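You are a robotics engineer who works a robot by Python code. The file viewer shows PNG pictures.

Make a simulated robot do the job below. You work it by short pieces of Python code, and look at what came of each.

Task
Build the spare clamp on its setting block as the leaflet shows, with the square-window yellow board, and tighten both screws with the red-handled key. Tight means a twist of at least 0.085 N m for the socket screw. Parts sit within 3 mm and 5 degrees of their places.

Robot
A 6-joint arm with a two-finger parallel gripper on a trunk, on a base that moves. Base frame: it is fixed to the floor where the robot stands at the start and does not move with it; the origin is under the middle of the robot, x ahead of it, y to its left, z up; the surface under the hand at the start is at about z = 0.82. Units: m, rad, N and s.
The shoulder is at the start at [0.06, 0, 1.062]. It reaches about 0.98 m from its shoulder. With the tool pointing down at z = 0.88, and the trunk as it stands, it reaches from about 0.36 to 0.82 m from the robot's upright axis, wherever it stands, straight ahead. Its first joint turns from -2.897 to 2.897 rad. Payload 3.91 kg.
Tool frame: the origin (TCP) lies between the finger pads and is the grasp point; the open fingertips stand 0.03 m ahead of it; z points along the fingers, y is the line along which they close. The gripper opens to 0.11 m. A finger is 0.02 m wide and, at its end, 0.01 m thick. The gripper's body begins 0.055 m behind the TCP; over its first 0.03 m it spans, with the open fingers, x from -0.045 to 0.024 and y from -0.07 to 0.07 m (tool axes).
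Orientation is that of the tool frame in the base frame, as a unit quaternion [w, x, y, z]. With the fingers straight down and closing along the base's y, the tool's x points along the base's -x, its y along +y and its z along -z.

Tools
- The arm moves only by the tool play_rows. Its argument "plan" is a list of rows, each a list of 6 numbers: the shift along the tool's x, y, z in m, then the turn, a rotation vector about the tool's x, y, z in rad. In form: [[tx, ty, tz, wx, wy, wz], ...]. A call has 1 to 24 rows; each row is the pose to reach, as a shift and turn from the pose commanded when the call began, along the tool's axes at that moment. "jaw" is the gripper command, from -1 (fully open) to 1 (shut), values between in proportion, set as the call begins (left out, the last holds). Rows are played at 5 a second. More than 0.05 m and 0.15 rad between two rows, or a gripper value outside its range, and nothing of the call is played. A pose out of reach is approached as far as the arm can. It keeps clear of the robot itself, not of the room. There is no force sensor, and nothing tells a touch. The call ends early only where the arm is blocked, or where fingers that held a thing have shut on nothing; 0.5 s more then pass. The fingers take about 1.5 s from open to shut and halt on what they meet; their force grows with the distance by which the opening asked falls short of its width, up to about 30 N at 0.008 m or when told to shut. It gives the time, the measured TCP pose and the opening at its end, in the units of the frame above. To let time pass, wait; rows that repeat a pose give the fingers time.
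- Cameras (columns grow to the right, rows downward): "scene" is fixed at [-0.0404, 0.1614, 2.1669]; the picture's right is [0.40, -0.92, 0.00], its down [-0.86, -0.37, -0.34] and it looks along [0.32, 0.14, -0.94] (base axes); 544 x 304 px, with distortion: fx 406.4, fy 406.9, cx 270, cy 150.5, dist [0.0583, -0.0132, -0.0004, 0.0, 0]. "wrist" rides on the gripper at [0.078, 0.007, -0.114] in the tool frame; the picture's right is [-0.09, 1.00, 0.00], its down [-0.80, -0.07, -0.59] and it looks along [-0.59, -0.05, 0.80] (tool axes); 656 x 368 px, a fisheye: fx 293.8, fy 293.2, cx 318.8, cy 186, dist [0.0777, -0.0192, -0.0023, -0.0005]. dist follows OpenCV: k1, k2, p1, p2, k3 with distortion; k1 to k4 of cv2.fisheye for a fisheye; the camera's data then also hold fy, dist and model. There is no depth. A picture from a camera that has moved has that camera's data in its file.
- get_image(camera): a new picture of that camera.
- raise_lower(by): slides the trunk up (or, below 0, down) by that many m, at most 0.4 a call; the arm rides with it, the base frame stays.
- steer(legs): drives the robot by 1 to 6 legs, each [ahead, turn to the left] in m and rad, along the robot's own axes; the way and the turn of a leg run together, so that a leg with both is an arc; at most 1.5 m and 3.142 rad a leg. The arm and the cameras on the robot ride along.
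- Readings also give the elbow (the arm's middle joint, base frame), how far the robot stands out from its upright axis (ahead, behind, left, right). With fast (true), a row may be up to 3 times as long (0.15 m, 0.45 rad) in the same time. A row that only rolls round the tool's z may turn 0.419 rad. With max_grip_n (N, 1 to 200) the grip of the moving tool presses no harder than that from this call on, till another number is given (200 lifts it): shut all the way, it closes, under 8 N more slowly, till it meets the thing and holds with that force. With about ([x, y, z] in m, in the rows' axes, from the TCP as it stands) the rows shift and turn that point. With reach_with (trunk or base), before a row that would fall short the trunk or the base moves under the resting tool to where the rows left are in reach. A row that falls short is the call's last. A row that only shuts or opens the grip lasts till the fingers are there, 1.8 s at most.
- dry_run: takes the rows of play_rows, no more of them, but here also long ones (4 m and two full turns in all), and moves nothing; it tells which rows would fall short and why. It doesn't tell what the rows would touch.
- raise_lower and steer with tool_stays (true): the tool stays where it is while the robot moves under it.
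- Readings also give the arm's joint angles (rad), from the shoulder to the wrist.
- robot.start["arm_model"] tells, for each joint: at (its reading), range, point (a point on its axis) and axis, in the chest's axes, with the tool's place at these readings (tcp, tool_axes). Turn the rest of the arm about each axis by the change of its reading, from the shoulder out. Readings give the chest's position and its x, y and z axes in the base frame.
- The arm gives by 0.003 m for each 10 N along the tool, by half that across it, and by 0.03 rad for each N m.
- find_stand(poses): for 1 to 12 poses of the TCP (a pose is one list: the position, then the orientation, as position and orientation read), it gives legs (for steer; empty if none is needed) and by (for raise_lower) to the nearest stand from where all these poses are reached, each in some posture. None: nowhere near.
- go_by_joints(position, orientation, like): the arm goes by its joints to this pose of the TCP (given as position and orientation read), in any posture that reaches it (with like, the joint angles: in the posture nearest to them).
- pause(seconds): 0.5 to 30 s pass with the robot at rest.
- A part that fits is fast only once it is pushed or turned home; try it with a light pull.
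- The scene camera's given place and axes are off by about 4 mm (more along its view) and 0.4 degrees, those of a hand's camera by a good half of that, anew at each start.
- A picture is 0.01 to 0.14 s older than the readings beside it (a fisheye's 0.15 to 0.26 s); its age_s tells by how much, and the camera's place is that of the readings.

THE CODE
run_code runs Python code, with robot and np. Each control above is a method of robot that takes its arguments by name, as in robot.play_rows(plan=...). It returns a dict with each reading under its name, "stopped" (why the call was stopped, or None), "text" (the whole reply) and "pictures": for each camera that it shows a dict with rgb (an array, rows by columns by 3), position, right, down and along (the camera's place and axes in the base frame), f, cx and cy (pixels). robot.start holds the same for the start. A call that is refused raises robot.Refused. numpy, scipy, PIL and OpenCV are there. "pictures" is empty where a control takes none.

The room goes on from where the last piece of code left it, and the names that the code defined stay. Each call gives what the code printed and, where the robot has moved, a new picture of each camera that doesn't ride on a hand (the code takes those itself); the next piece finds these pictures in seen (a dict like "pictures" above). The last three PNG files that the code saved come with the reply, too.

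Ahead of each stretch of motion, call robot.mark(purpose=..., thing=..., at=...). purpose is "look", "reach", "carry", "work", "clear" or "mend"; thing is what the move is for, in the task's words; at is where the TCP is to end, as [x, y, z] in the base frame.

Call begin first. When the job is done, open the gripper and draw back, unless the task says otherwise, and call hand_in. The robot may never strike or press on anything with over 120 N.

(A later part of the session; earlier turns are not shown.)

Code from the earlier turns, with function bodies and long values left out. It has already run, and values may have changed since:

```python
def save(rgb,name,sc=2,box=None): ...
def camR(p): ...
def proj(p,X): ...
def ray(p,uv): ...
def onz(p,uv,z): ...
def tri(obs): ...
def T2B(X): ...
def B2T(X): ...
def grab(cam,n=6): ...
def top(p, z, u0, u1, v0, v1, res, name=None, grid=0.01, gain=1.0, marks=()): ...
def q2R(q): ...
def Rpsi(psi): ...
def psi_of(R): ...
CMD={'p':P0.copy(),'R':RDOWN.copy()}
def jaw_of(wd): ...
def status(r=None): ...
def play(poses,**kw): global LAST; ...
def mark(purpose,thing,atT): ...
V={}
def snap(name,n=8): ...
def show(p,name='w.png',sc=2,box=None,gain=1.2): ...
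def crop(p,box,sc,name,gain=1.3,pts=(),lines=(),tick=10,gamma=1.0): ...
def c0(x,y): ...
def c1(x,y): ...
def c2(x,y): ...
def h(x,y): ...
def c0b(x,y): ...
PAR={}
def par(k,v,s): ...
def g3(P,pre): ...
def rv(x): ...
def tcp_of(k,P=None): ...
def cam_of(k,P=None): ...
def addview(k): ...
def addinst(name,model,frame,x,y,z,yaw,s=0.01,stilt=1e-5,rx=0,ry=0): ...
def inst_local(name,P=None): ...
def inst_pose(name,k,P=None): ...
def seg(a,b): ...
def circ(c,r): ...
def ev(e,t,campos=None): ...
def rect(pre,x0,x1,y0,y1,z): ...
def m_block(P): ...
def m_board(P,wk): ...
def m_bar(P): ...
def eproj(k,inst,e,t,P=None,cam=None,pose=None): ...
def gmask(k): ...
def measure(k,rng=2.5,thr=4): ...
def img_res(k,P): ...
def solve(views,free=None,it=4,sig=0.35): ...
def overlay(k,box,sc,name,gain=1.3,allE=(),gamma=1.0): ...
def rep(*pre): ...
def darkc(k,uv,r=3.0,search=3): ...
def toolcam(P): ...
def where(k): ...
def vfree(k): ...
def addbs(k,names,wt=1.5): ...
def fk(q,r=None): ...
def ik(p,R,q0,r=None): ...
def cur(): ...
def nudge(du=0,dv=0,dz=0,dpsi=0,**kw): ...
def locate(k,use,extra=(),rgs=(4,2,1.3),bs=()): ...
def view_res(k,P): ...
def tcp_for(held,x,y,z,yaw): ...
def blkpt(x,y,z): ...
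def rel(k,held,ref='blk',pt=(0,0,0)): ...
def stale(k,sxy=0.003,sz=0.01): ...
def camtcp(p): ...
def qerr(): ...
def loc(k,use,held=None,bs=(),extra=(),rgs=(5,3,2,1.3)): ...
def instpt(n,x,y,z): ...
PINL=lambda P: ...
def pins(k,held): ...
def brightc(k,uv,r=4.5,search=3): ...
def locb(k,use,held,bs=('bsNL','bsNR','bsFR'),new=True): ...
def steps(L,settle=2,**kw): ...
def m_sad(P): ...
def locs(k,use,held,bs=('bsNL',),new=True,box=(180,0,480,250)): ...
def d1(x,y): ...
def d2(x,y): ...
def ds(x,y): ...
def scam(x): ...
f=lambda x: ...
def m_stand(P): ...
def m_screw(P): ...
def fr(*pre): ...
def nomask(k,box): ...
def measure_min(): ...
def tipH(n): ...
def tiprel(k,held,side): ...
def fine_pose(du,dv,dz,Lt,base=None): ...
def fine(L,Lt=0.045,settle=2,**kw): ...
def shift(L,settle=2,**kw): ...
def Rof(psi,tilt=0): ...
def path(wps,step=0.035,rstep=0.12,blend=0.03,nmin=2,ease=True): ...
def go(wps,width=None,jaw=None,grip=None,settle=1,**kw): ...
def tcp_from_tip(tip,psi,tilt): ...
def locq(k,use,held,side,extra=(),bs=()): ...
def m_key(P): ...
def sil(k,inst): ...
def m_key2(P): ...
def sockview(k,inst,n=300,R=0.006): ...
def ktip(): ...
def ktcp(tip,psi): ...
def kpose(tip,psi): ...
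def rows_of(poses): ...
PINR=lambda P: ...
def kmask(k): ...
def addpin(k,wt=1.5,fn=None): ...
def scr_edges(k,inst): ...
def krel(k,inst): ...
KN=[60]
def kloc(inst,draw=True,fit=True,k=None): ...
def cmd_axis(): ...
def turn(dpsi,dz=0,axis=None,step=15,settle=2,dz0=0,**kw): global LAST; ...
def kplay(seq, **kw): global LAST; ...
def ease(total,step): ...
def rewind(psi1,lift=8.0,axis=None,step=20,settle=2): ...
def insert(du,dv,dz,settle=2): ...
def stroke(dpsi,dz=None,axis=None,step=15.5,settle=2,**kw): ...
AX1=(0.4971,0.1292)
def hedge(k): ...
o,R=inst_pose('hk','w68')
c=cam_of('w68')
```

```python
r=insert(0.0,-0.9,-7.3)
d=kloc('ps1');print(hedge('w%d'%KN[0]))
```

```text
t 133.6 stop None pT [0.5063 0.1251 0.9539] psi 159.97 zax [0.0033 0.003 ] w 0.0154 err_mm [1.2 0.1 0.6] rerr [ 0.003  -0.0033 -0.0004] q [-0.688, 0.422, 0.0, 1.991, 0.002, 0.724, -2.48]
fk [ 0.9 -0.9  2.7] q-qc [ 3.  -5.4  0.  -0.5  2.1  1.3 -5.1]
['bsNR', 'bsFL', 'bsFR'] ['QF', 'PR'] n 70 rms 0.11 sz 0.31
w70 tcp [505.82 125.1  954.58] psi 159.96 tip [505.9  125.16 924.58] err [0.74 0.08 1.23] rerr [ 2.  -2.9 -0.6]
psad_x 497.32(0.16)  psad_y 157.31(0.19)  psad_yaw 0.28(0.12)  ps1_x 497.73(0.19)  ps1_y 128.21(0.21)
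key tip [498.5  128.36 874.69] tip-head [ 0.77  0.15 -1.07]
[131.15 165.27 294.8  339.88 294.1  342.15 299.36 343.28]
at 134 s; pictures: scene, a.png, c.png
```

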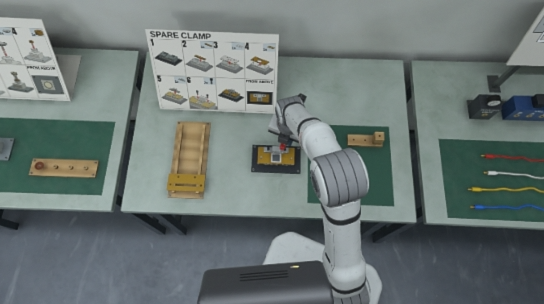

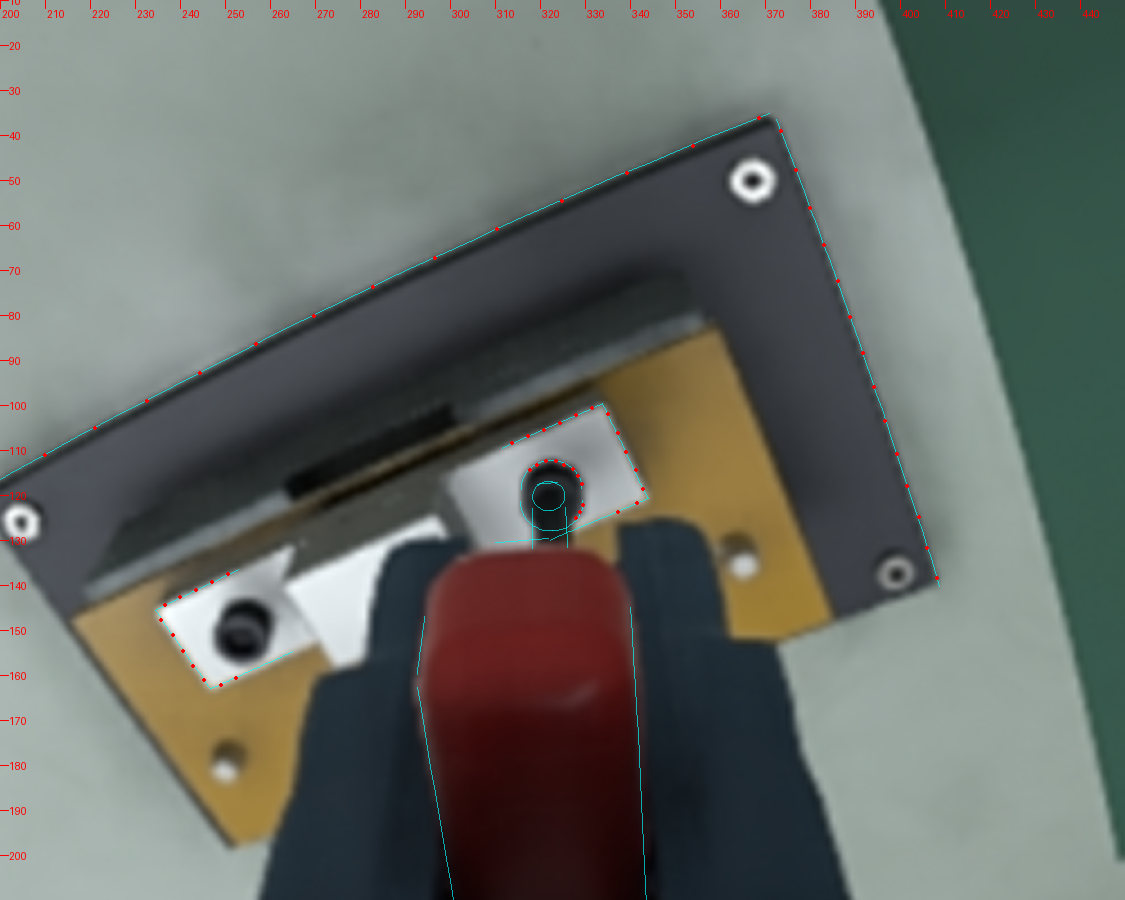

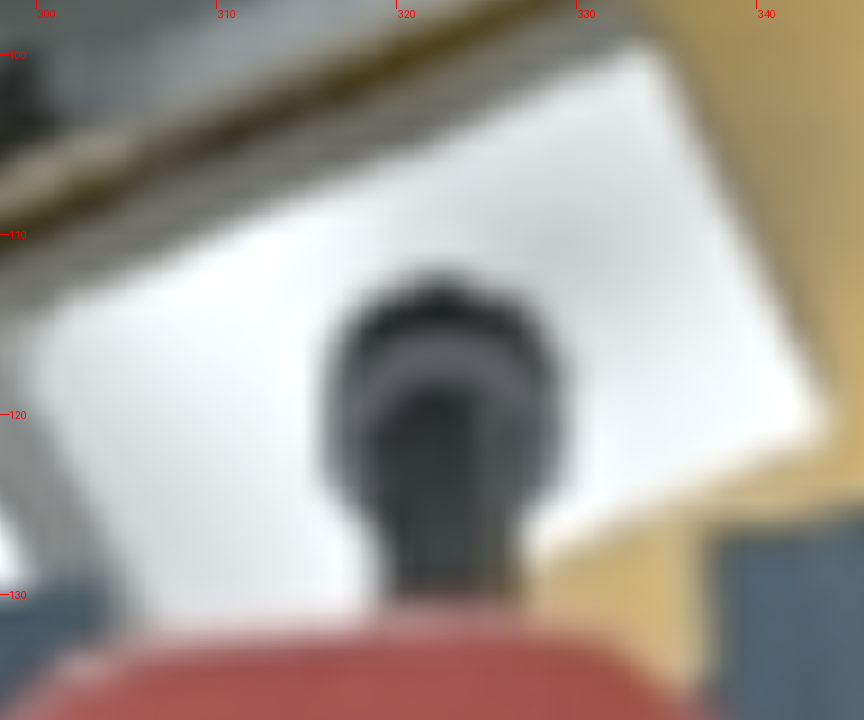

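```python
AX1=(0.4972,0.1289)
r=stroke(-300,axis=AX1)
PAR['ps1_z']-=0.0006
d=kloc('ps1');print(hedge('w%d'%KN[0]))
```

```text
t 138.5 stop None pT [0.5054 0.1341 0.954 ] psi -139.91 zax [-0.0036 -0.0026] w 0.0154 err_mm [ 1.5 -0.3  1.5] rerr [-0.0026  0.0036  0.0017] q [-0.709, 0.431, 0.0, 1.981, -0.003, 0.733, 2.779]
fk [ 0.6 -0.9  2. ] q-qc [ 1.4 -1.7  0.  -4.3 -3.1  9.2 -1.4]
['bsNL', 'bsFR'] ['QF', 'PL', 'PR'] n 67 rms 0.09 sz 0.20
w71 tcp [504.93 134.6  953.88] psi -139.67 tip [504.83 134.54 923.88] err [1.06 0.11 1.36] rerr [-2.1  3.1  5.8]
psad_x 497.42(0.15)  psad_y 156.93(0.18)  psad_yaw 0.30(0.12)  ps1_x 497.70(0.19)  ps1_y 128.27(0.21)
key tip [498.26 129.41 874.03] tip-head [ 0.56  1.14 -1.13]
[131.3  166.34 294.31 339.8  293.4  341.44 299.18 343.42]
at 139 s; pictures: scene, a.png, c.png
```

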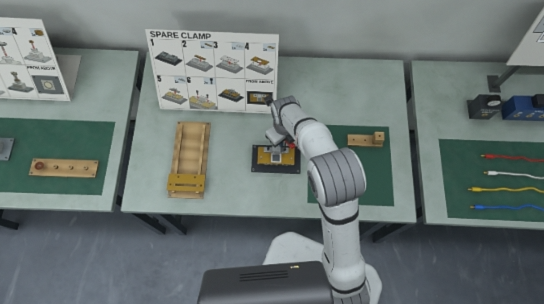

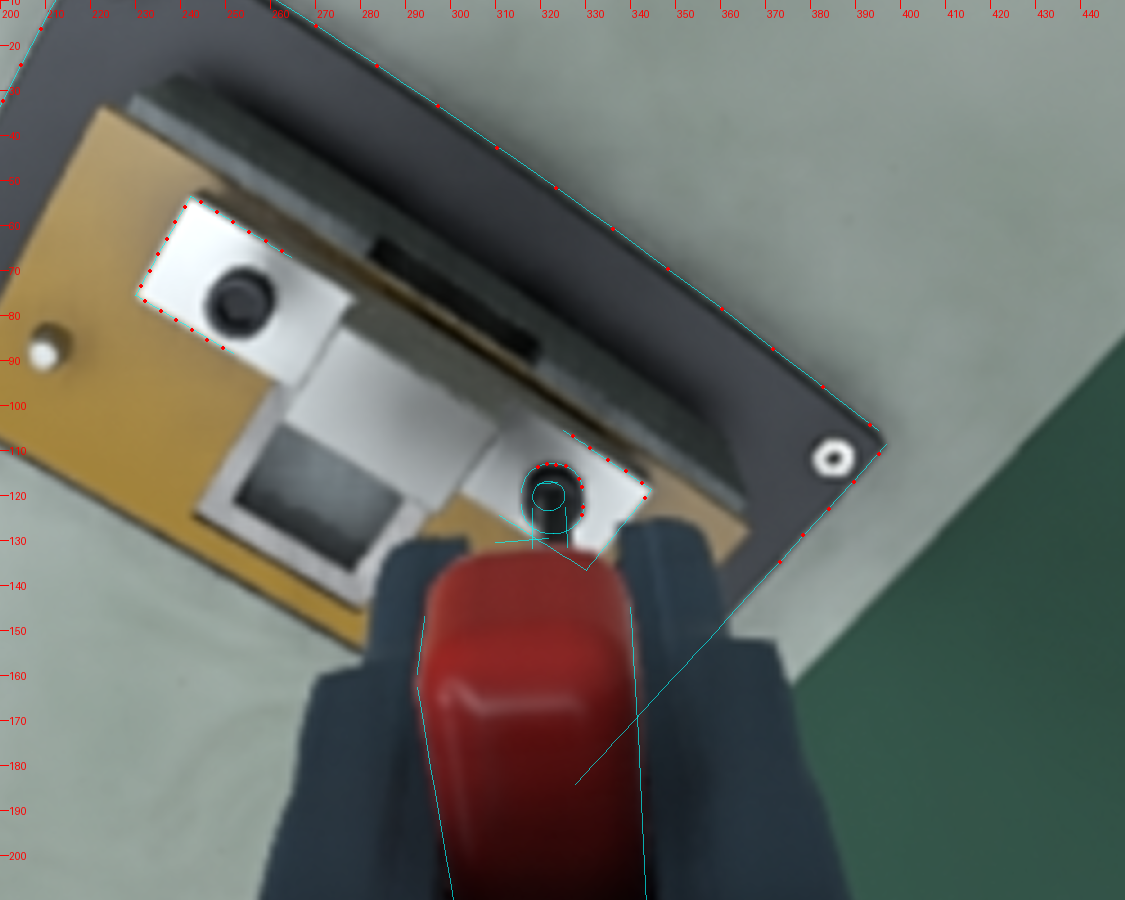

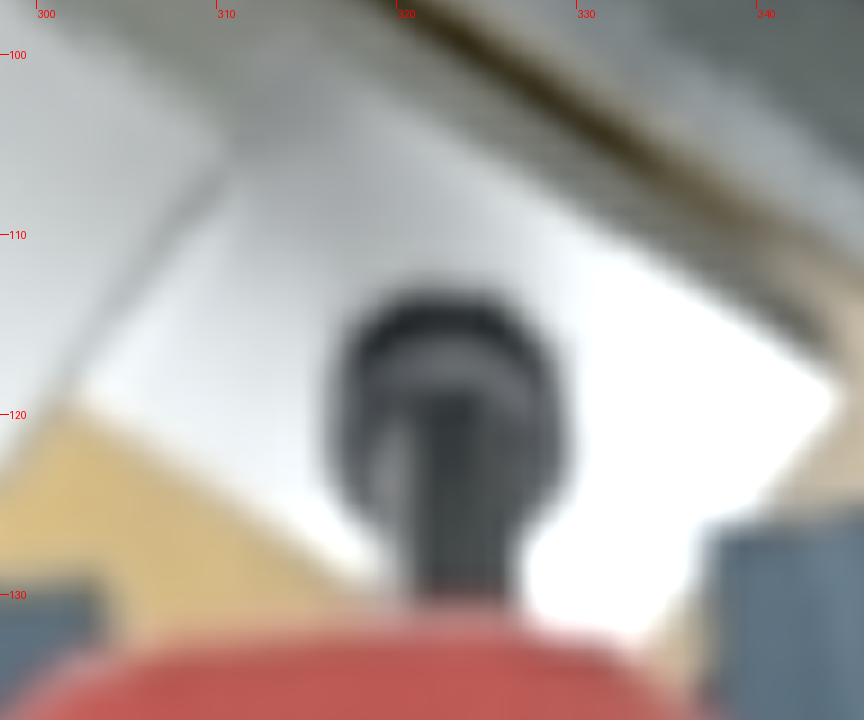

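```python
r=rewind(165.0,lift=7.3,axis=(0.4969,0.1281))
d=kloc('ps1');print(hedge('w%d'%KN[0]))
```

```text
t 143.6 stop None pT [0.5063 0.127  0.9578] psi 164.91 zax [-0.0013 -0.0038] w 0.0154 err_mm [ 1.   1.2 -2. ] rerr [-0.0038  0.0012 -0.0016] q [-0.693, 0.419, 0.0, 1.983, -0.003, 0.744, -2.555]
fk [ 0.1 -0.  -0.4] q-qc [-0.8  2.6  0.  -3.2 -3.   5.2  6. ]
['bsNR', 'bsFL', 'bsFR'] ['QF', 'PL', 'PR'] n 88 rms 0.15 sz 0.24
w72 tcp [506.51 127.18 958.89] psi 164.89 tip [506.48 127.07 928.89] err [ 1.21  1.34 -0.93] rerr [-4.   1.1 -1.9]
psad_x 497.31(0.15)  psad_y 157.35(0.18)  psad_yaw 0.25(0.12)  ps1_x 497.82(0.18)  ps1_y 128.37(0.20)
key tip [498.64 129.3  879.01] tip-head [0.82 0.94 3.85]
[131.15 163.18 294.97 339.87 293.72 342.08 299.45 343.14]
at 144 s; pictures: scene, a.png, c.png
```

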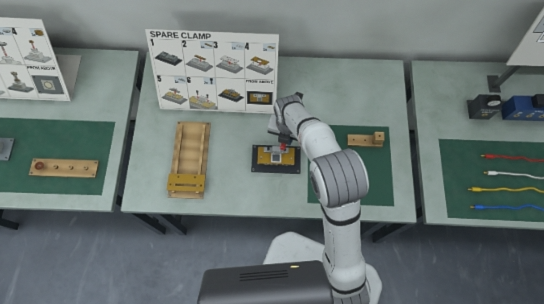

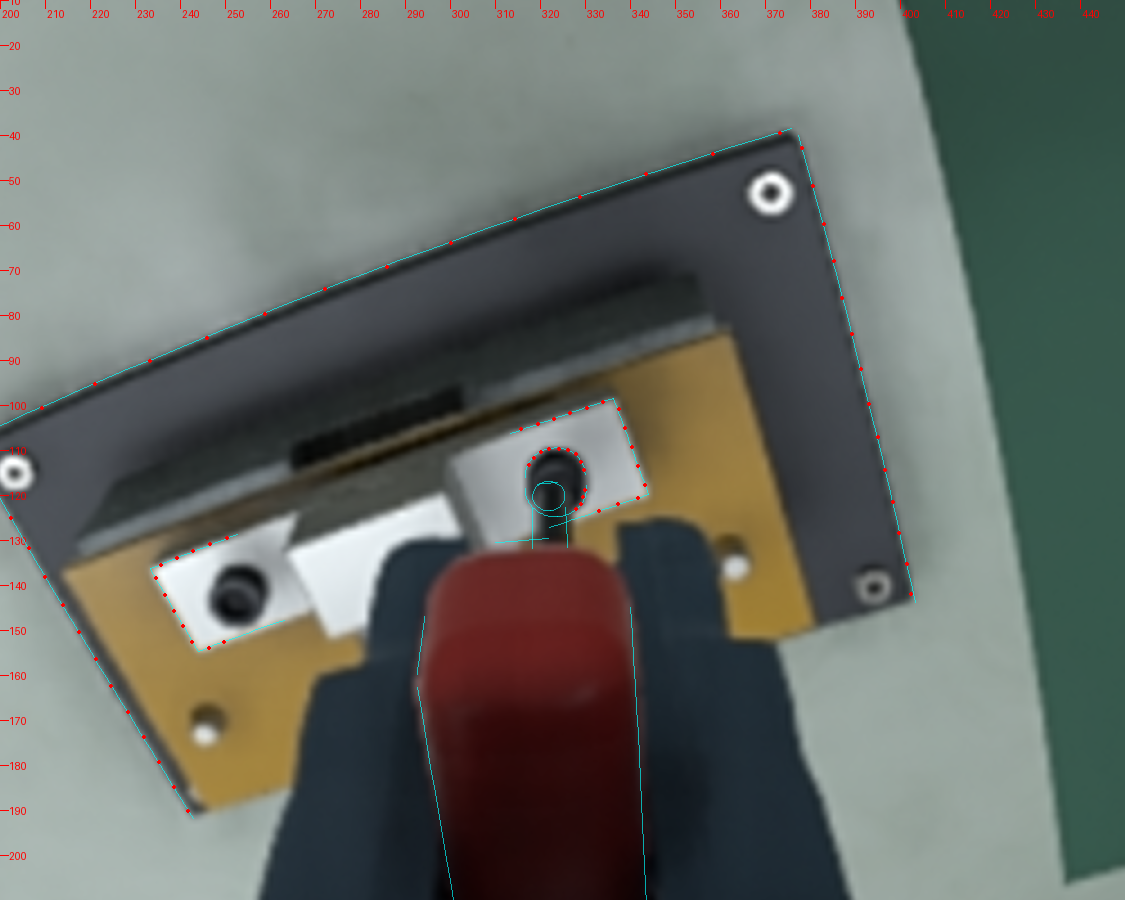

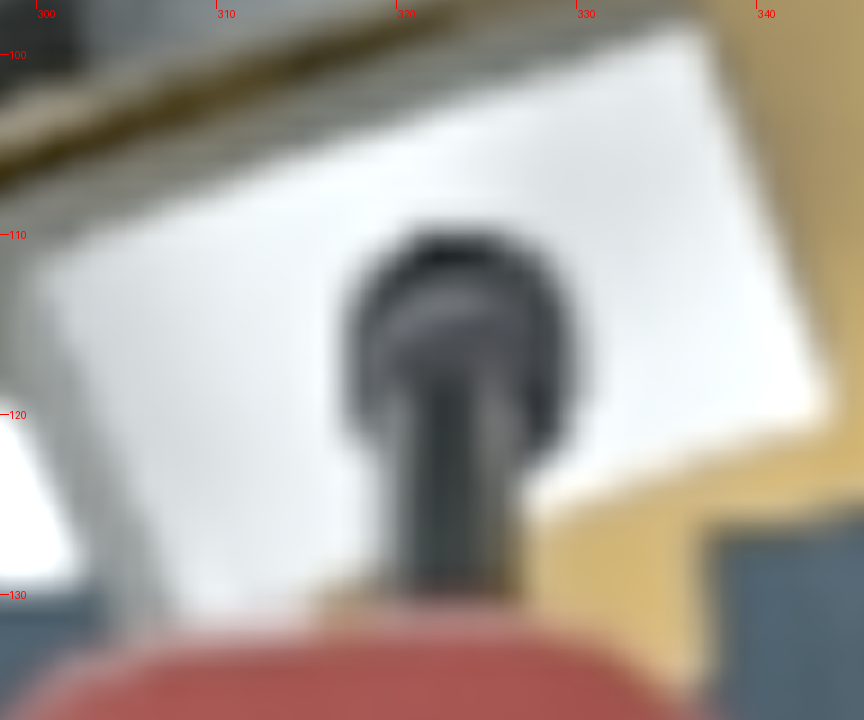

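```python
r=insert(-0.1,-0.25,-7.3)
d=kloc('ps1');print(hedge('w%d'%KN[0]))
```

```text
t 145.0 stop None pT [0.5061 0.126  0.9535] psi 164.67 zax [ 0.0006 -0.0044] w 0.0154 err_mm [0.9 0.4 1. ] rerr [-0.0044 -0.0007 -0.0057] q [-0.693, 0.426, 0.0, 1.988, -0.005, 0.728, -2.555]
fk [ 0.5 -0.   2.3] q-qc [-1.1 -3.   0.  -3.2 -5.   6.7  6.3]
['bsNR', 'bsFL', 'bsFR'] ['QF', 'PR'] n 70 rms 0.10 sz 0.27
w73 tcp [506.19 126.77 953.82] psi 164.84 tip [506.22 126.64 923.82] err [0.99 1.17 1.31] rerr [-4.5 -0.8 -2.9]
psad_x 497.31(0.15)  psad_y 157.41(0.18)  psad_yaw 0.15(0.13)  ps1_x 497.81(0.18)  ps1_y 128.45(0.20)
key tip [498.48 128.86 873.93] tip-head [ 0.67  0.41 -1.23]
[131.24 163.24 294.89 339.91 293.85 342.08 299.32 343.06]
at 145 s; pictures: scene, a.png, c.png
```

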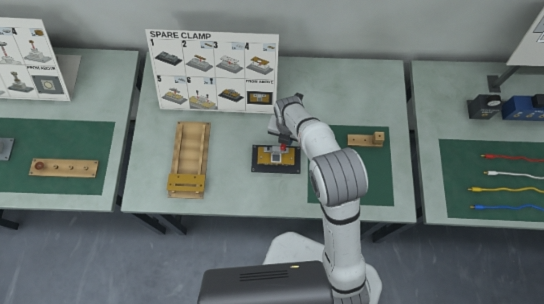

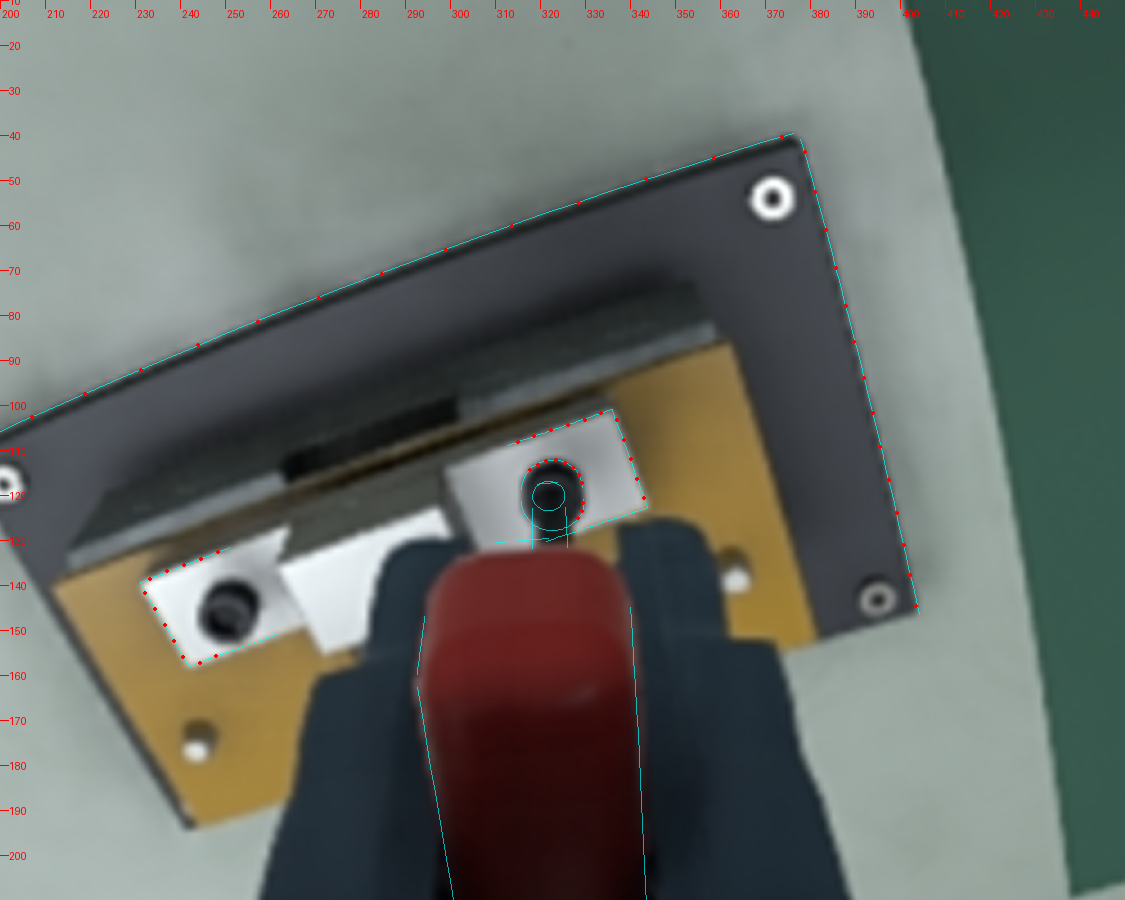

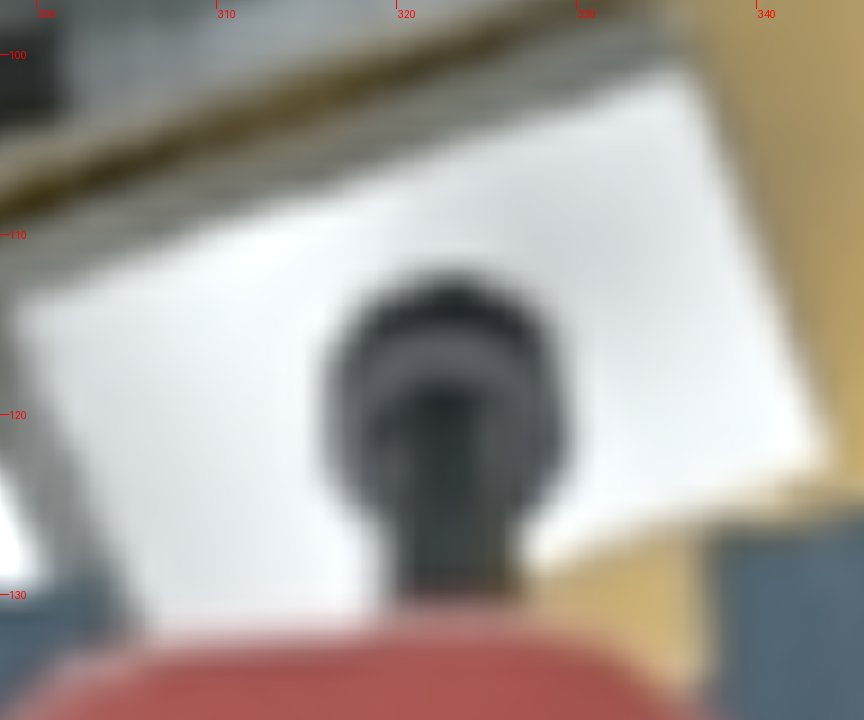

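```python
AX1=(0.4971,0.1287)
r=stroke(-180,dz=-0.9,axis=AX1)
PAR['ps1_z']-=0.0003
d=kloc('ps1');print(hedge('w%d'%KN[0]))
```

```text
t 148.3 stop None pT [0.4881 0.1302 0.9542] psi -15.09 zax [ 0.0038 -0.0013] w 0.0154 err_mm [-0.5 -0.8  2.6] rerr [-0.0012 -0.0038 -0.0016] q [-0.712, 0.4, 0.0, 2.037, -0.003, 0.703, 0.604]
fk [-0.  -1.5  2.2] q-qc [ 2.1 -5.4  0.   1.3 -3.1  2.4  1.6]
['bsNR', 'bsFL'] ['QN', 'PL', 'PR'] n 73 rms 0.14 sz 0.17
w74 tcp [488.85 130.87 952.94] psi -14.67 tip [488.95 130.88 922.94] err [ 0.15 -0.08  1.32] rerr [ 0.1 -3.5  5.7]
psad_x 497.24(0.13)  psad_y 157.07(0.16)  psad_yaw 0.08(0.13)  ps1_x 497.45(0.17)  ps1_y 128.51(0.18)
key tip [496.93 128.5  873.09] tip-head [-0.52 -0.   -1.77]
[131.52 164.17 295.46 340.1  294.42 342.3  299.98 343.81]
at 148 s; pictures: scene, a.png, c.png
```

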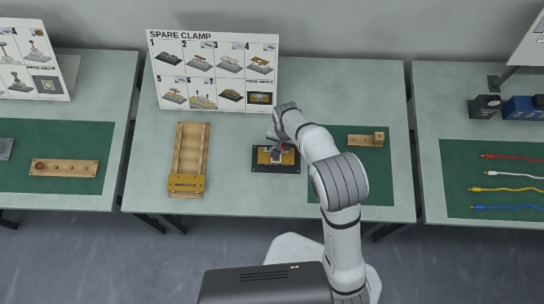

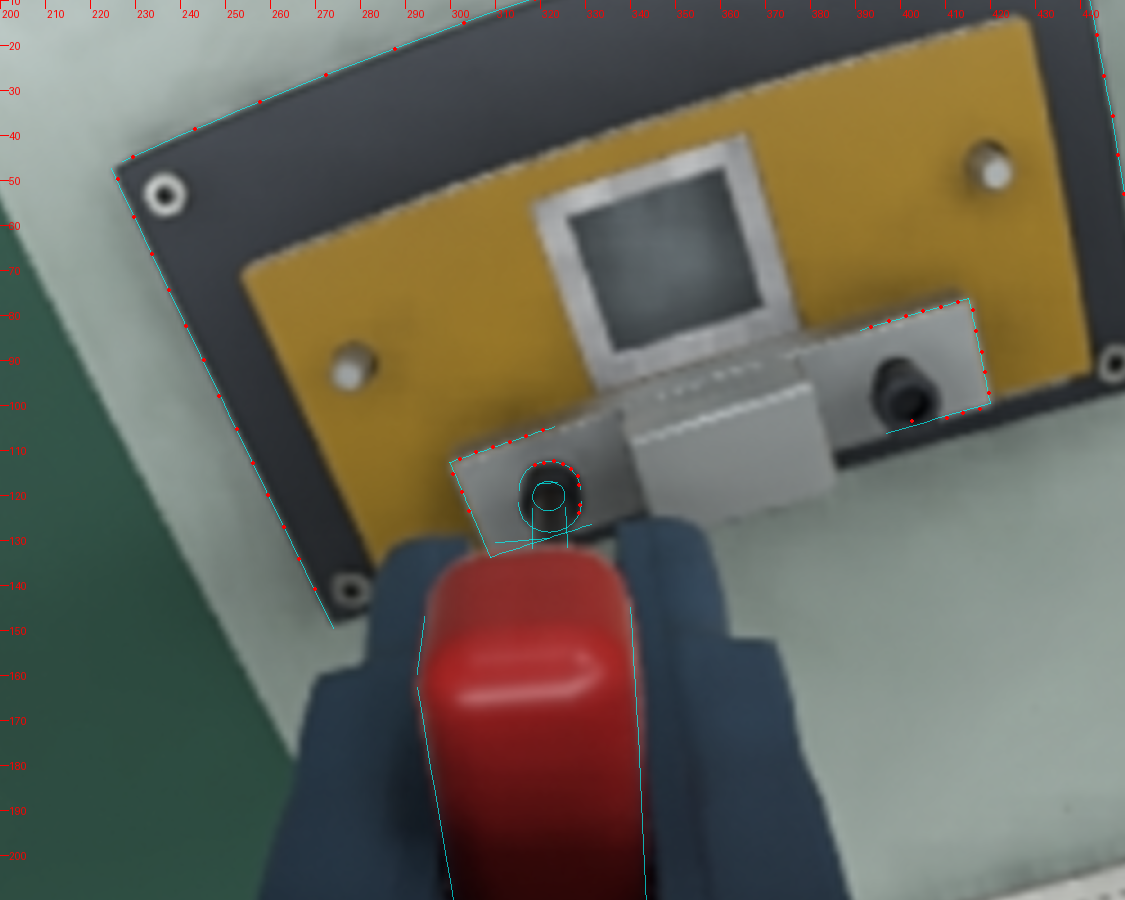

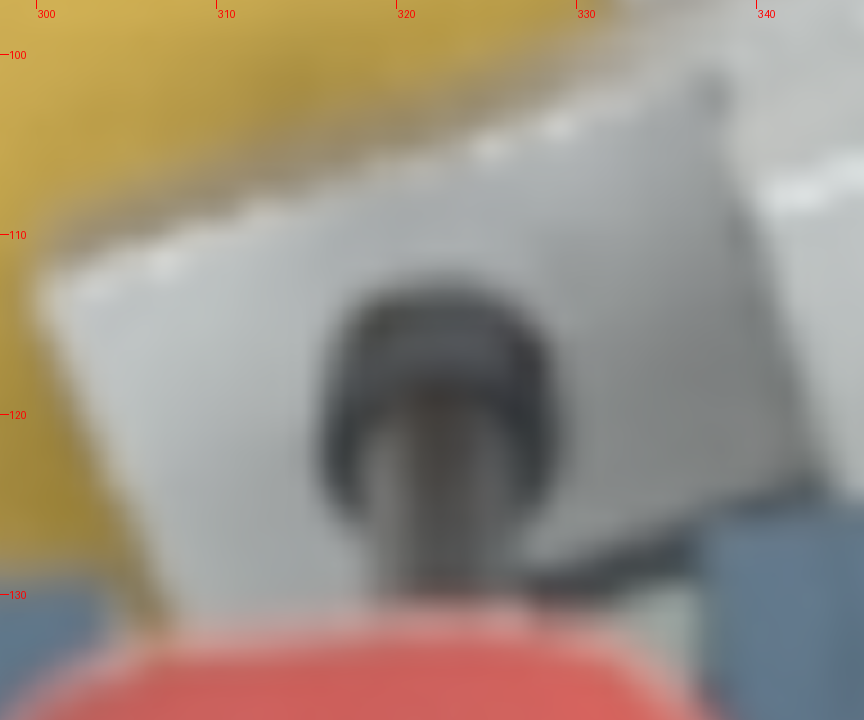

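```python
def feel(dpsi,**kw):
    r=stroke(dpsi,step=8.4,settle=1,**kw)
    KN[0]+=1;k='w%d'%KN[0];snap(k,8);h=hedge(k);print('  ',k,h)
    return r,h
TOT=1080
r,h=feel(-40,max_grip_n=14);TOT+=40
crop(V['w%d'%KN[0]],(250,90,400,220),6,'a.png',1.2)
```

```text
t 150.1 stop None pT [0.4921 0.1359 0.9536] psi -54.86 zax [0. 0.] w 0.0156 err_mm [0.  0.1 2.1] rerr [0.     0.     0.0024] q [-0.719, 0.408, 0.0, 2.023, 0.003, 0.71, 1.3]
fk [-0.7 -0.9  2.3] q-qc [ 2.2 -6.1  0.   2.1  2.8  3.5 -7.6]
   w75 [131.41 163.68 295.14 339.58 294.22 342.01 299.72 343.53]
at 150 s; pictures: scene, a.png
```

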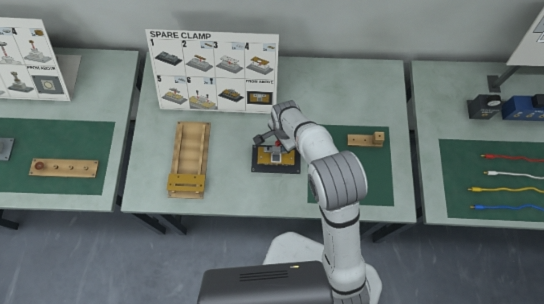

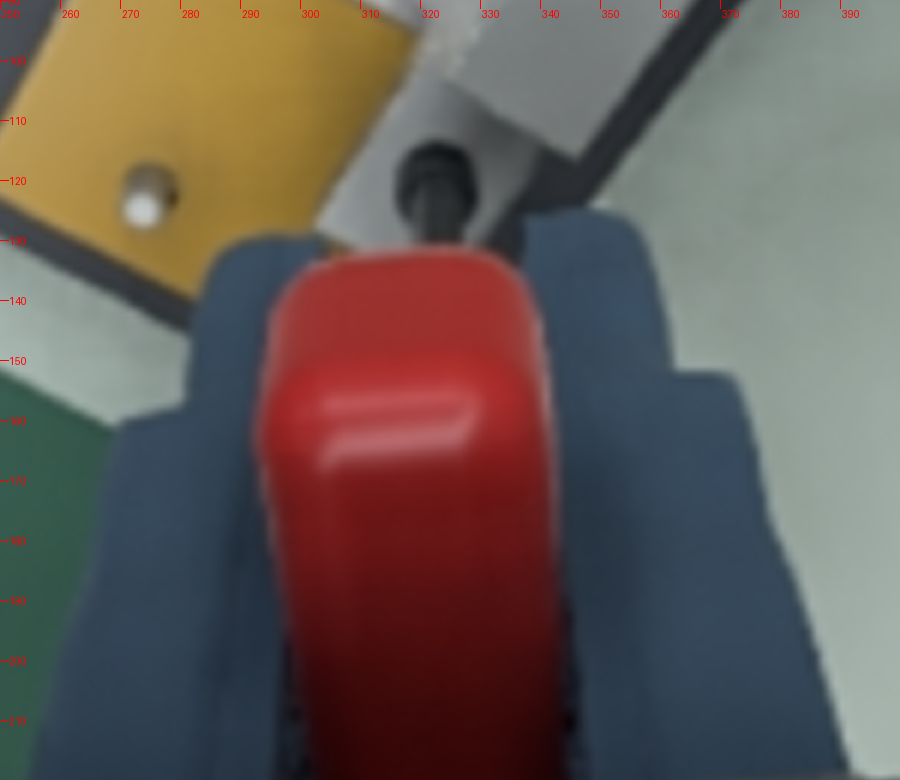

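```python
def resist(r,h): return r['stopped'] or r['gripper_width']>0.0159 or not abs((h[4]+h[5])/2-317.9)<1.1
for dp in (-40,-40):
    r,h=feel(dp);TOT-=dp
    if resist(r,h):print('RESIST');break
print(TOT)
PAR['ps1_z']=0.87738-(TOT-20)/360e3
d=kloc('ps1')
```

```text
t 151.7 stop None pT [0.4982 0.1359 0.9532] psi -94.89 zax [-0.0011  0.0017] w 0.0156 err_mm [ 0.4 -1.5  1.8] rerr [0.0017 0.0011 0.002 ] q [-0.716, 0.422, 0.0, 1.998, 0.005, 0.721, 1.995]
fk [ 1.1 -1.1  2.7] q-qc [  4.4  -3.7   0.   -3.5   5.    6.5 -10.1]
   w76 [131.5  164.55 294.85 339.43 293.56 341.34 299.   342.85]
t 153.5 stop None pT [0.5033 0.1345 0.9529] psi -134.97 zax [0.0055 0.0032] w 0.0156 err_mm [ 0.  -0.3  1.6] rerr [ 0.0032 -0.0055  0.0005] q [-0.709, 0.426, 0.0, 1.993, 0.003, 0.716, 2.688]
fk [-0.3 -0.9  2.2] q-qc [ 2.4 -7.5  0.   4.9  2.9 -4.  -6.2]
   w77 [131.58 166.69 294.35 339.79 293.32 341.57 298.46 342.98]
1200
['bsNL', 'bsFR'] ['QF', 'PL', 'PR'] n 63 rms 0.10 sz 0.23
w78 tcp [503.2  135.3  952.75] psi -133.06 tip [503.36 135.39 922.75] err [-0.05  0.44  1.47] rerr [ 3.  -5.6 33.8]
psad_x 497.41(0.15)  psad_y 156.88(0.18)  psad_yaw -0.01(0.12)  ps1_x 497.58(0.18)  ps1_y 128.30(0.21)
key tip [497.84 129.81 872.83] tip-head [ 0.26  1.51 -1.27]
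at 153 s; pictures: scene, a.png, c.png
```

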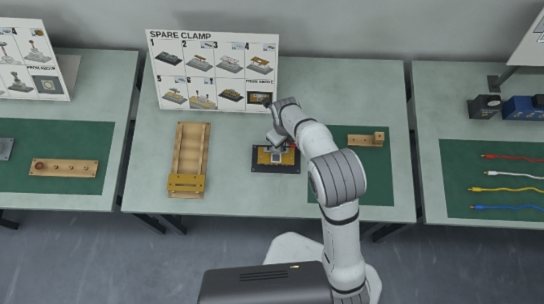

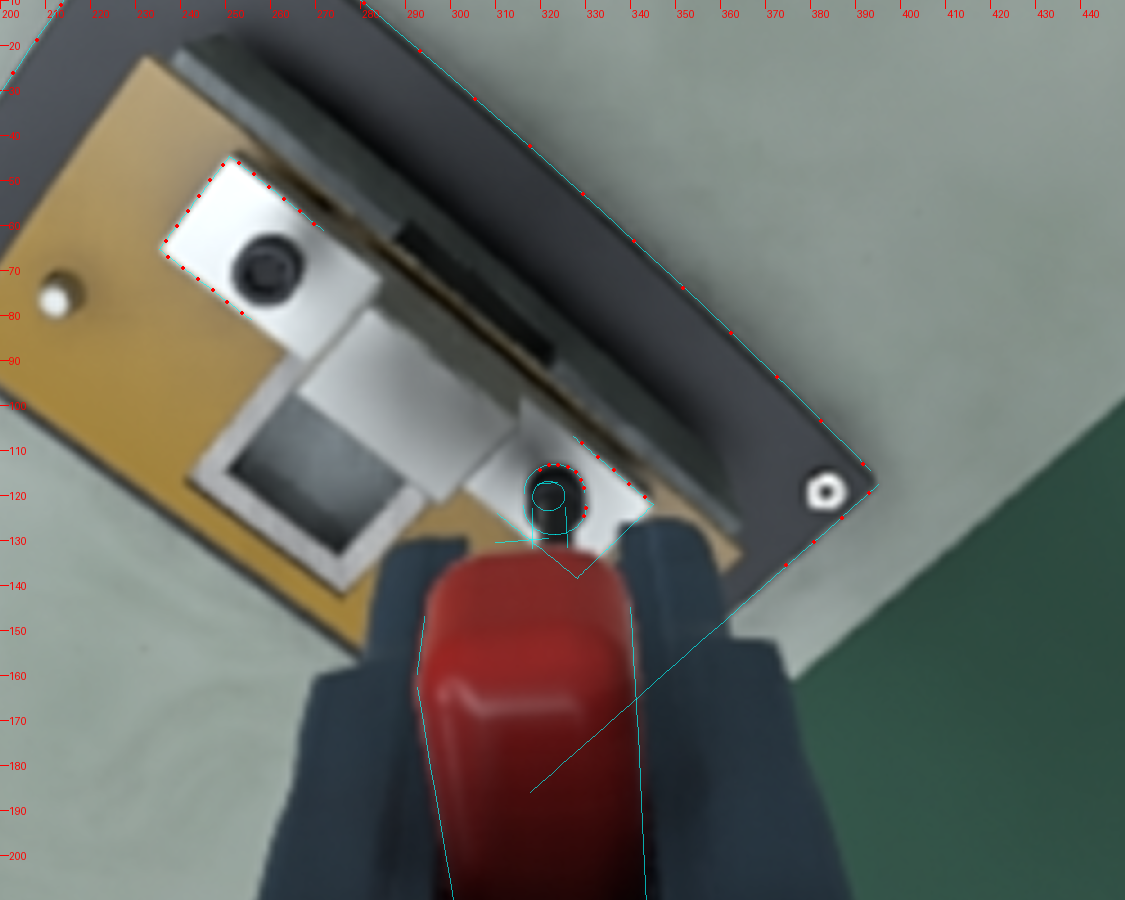

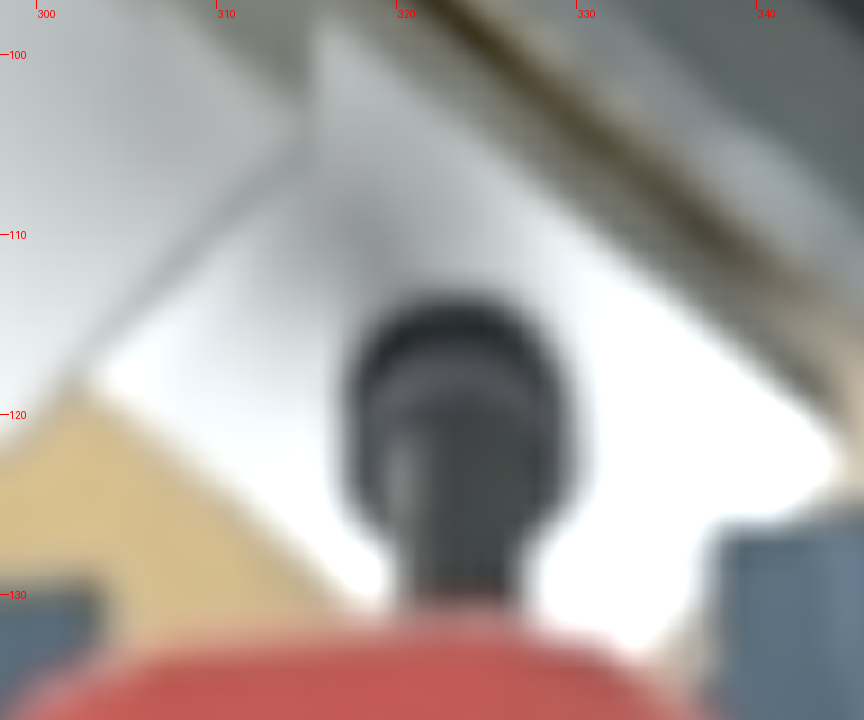

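```python
r=rewind(170.0,lift=7.5,axis=(0.4969,0.1281))
d=kloc('ps1');print(hedge('w%d'%KN[0]))
```

```text
t 158.1 stop None pT [0.5063 0.1278 0.9582] psi 169.96 zax [-0.0033  0.003 ] w 0.0156 err_mm [ 0.9  1.2 -0.6] rerr [ 0.003   0.0033 -0.0006] q [-0.693, 0.419, 0.0, 1.984, 0.003, 0.74, -2.651]
fk [0.1 0.  0.4] q-qc [ 0.9  0.2  0.  -1.7  3.2  3.2 -4.6]
['bsNR', 'bsFL', 'bsFR'] ['QF', 'PL', 'PR'] n 90 rms 0.13 sz 0.23
w79 tcp [505.09 126.8  957.9 ] psi 169.35 tip [505.   126.85 927.9 ] err [-0.38  0.21 -0.88] rerr [  1.5   3.  -11.3]
psad_x 497.55(0.14)  psad_y 156.97(0.18)  psad_yaw -0.11(0.12)  ps1_x 497.81(0.18)  ps1_y 128.25(0.19)
key tip [496.9  128.74 878.05] tip-head [-0.91  0.49  3.95]
[131.58 162.5  294.97 339.76 293.35 342.13 299.17 343.54]
at 158 s; pictures: scene, a.png, c.png
```

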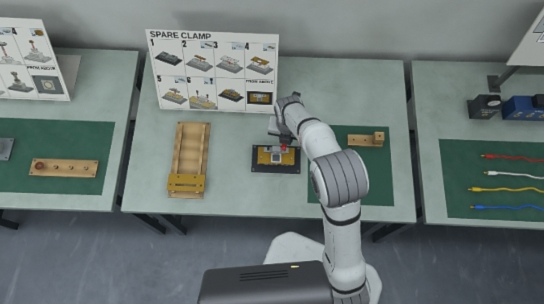

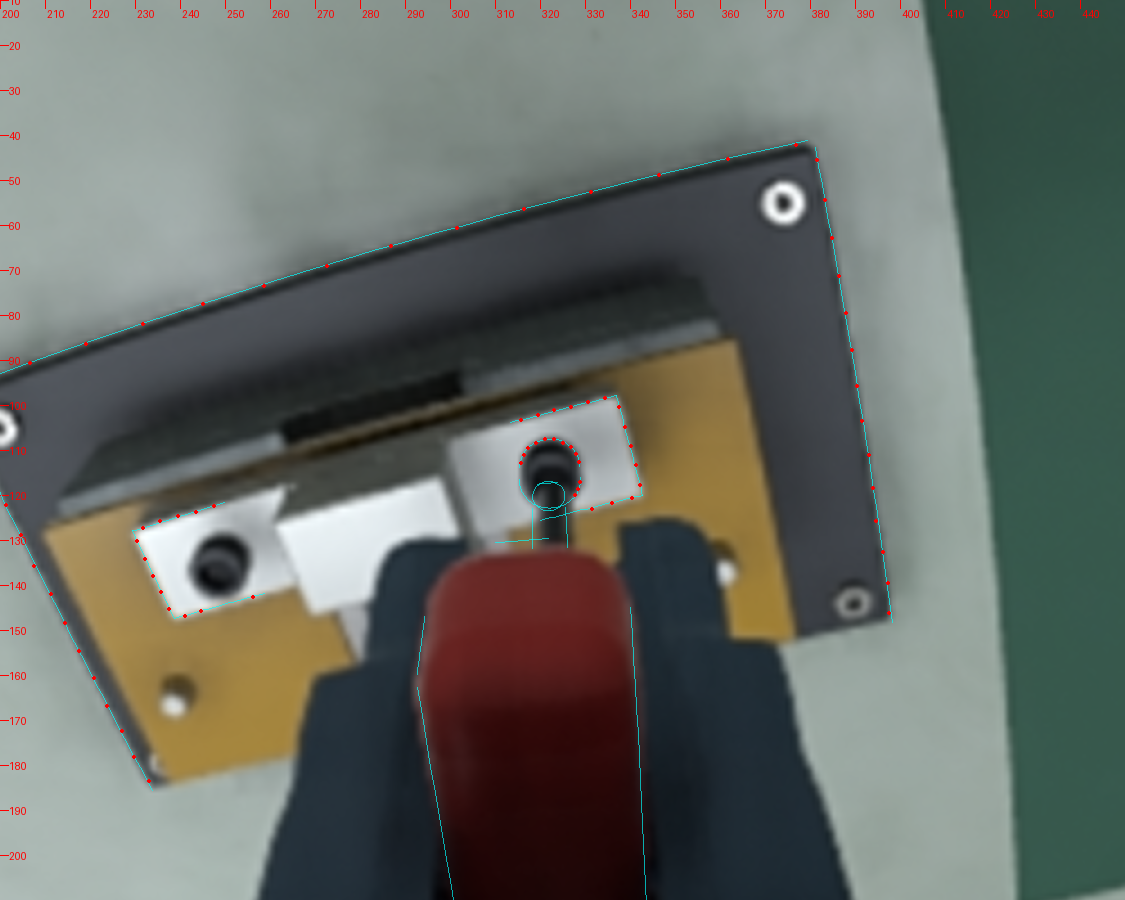

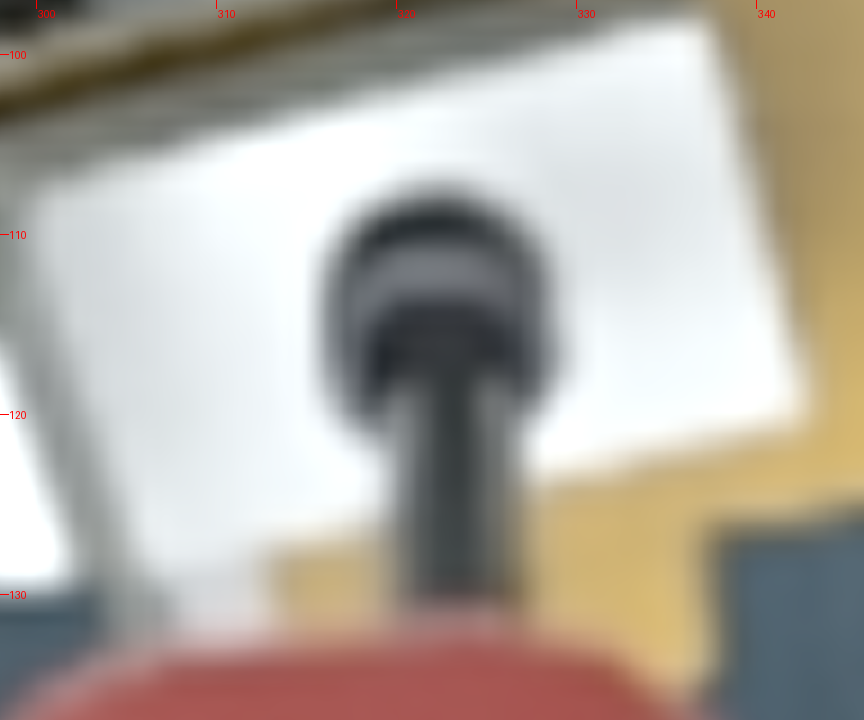

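```python
r=insert(0.55,-0.2,-7.6)
d=kloc('ps1');print(hedge('w%d'%KN[0]))
```

```text
t 159.4 stop None pT [0.5079 0.1265 0.9523] psi 169.85 zax [-0.0033  0.003 ] w 0.0156 err_mm [1.9 0.1 1.1] rerr [ 0.003   0.0033 -0.0026] q [-0.689, 0.431, 0.0, 1.984, 0.003, 0.728, -2.651]
fk [ 1.1 -1.1  2.4] q-qc [ 3.8 -2.3  0.  -4.8  3.1  8.5 -3.5]
['bsNR', 'bsFL', 'bsFR'] ['QF', 'PL', 'PR'] n 82 rms 0.14 sz 0.23
w80 tcp [506.79 126.31 952.36] psi 169.79 tip [506.69 126.4  922.36] err [ 0.78 -0.08  1.17] rerr [ 2.9  3.4 -3.7]
psad_x 497.55(0.15)  psad_y 157.12(0.18)  psad_yaw -0.11(0.13)  ps1_x 497.72(0.19)  ps1_y 128.18(0.21)
key tip [498.56 128.3  872.51] tip-head [ 0.84  0.12 -1.59]
[131.69 162.44 294.79 339.79 293.61 342.27 299.42 343.99]
at 159 s; pictures: scene, a.png, c.png
```

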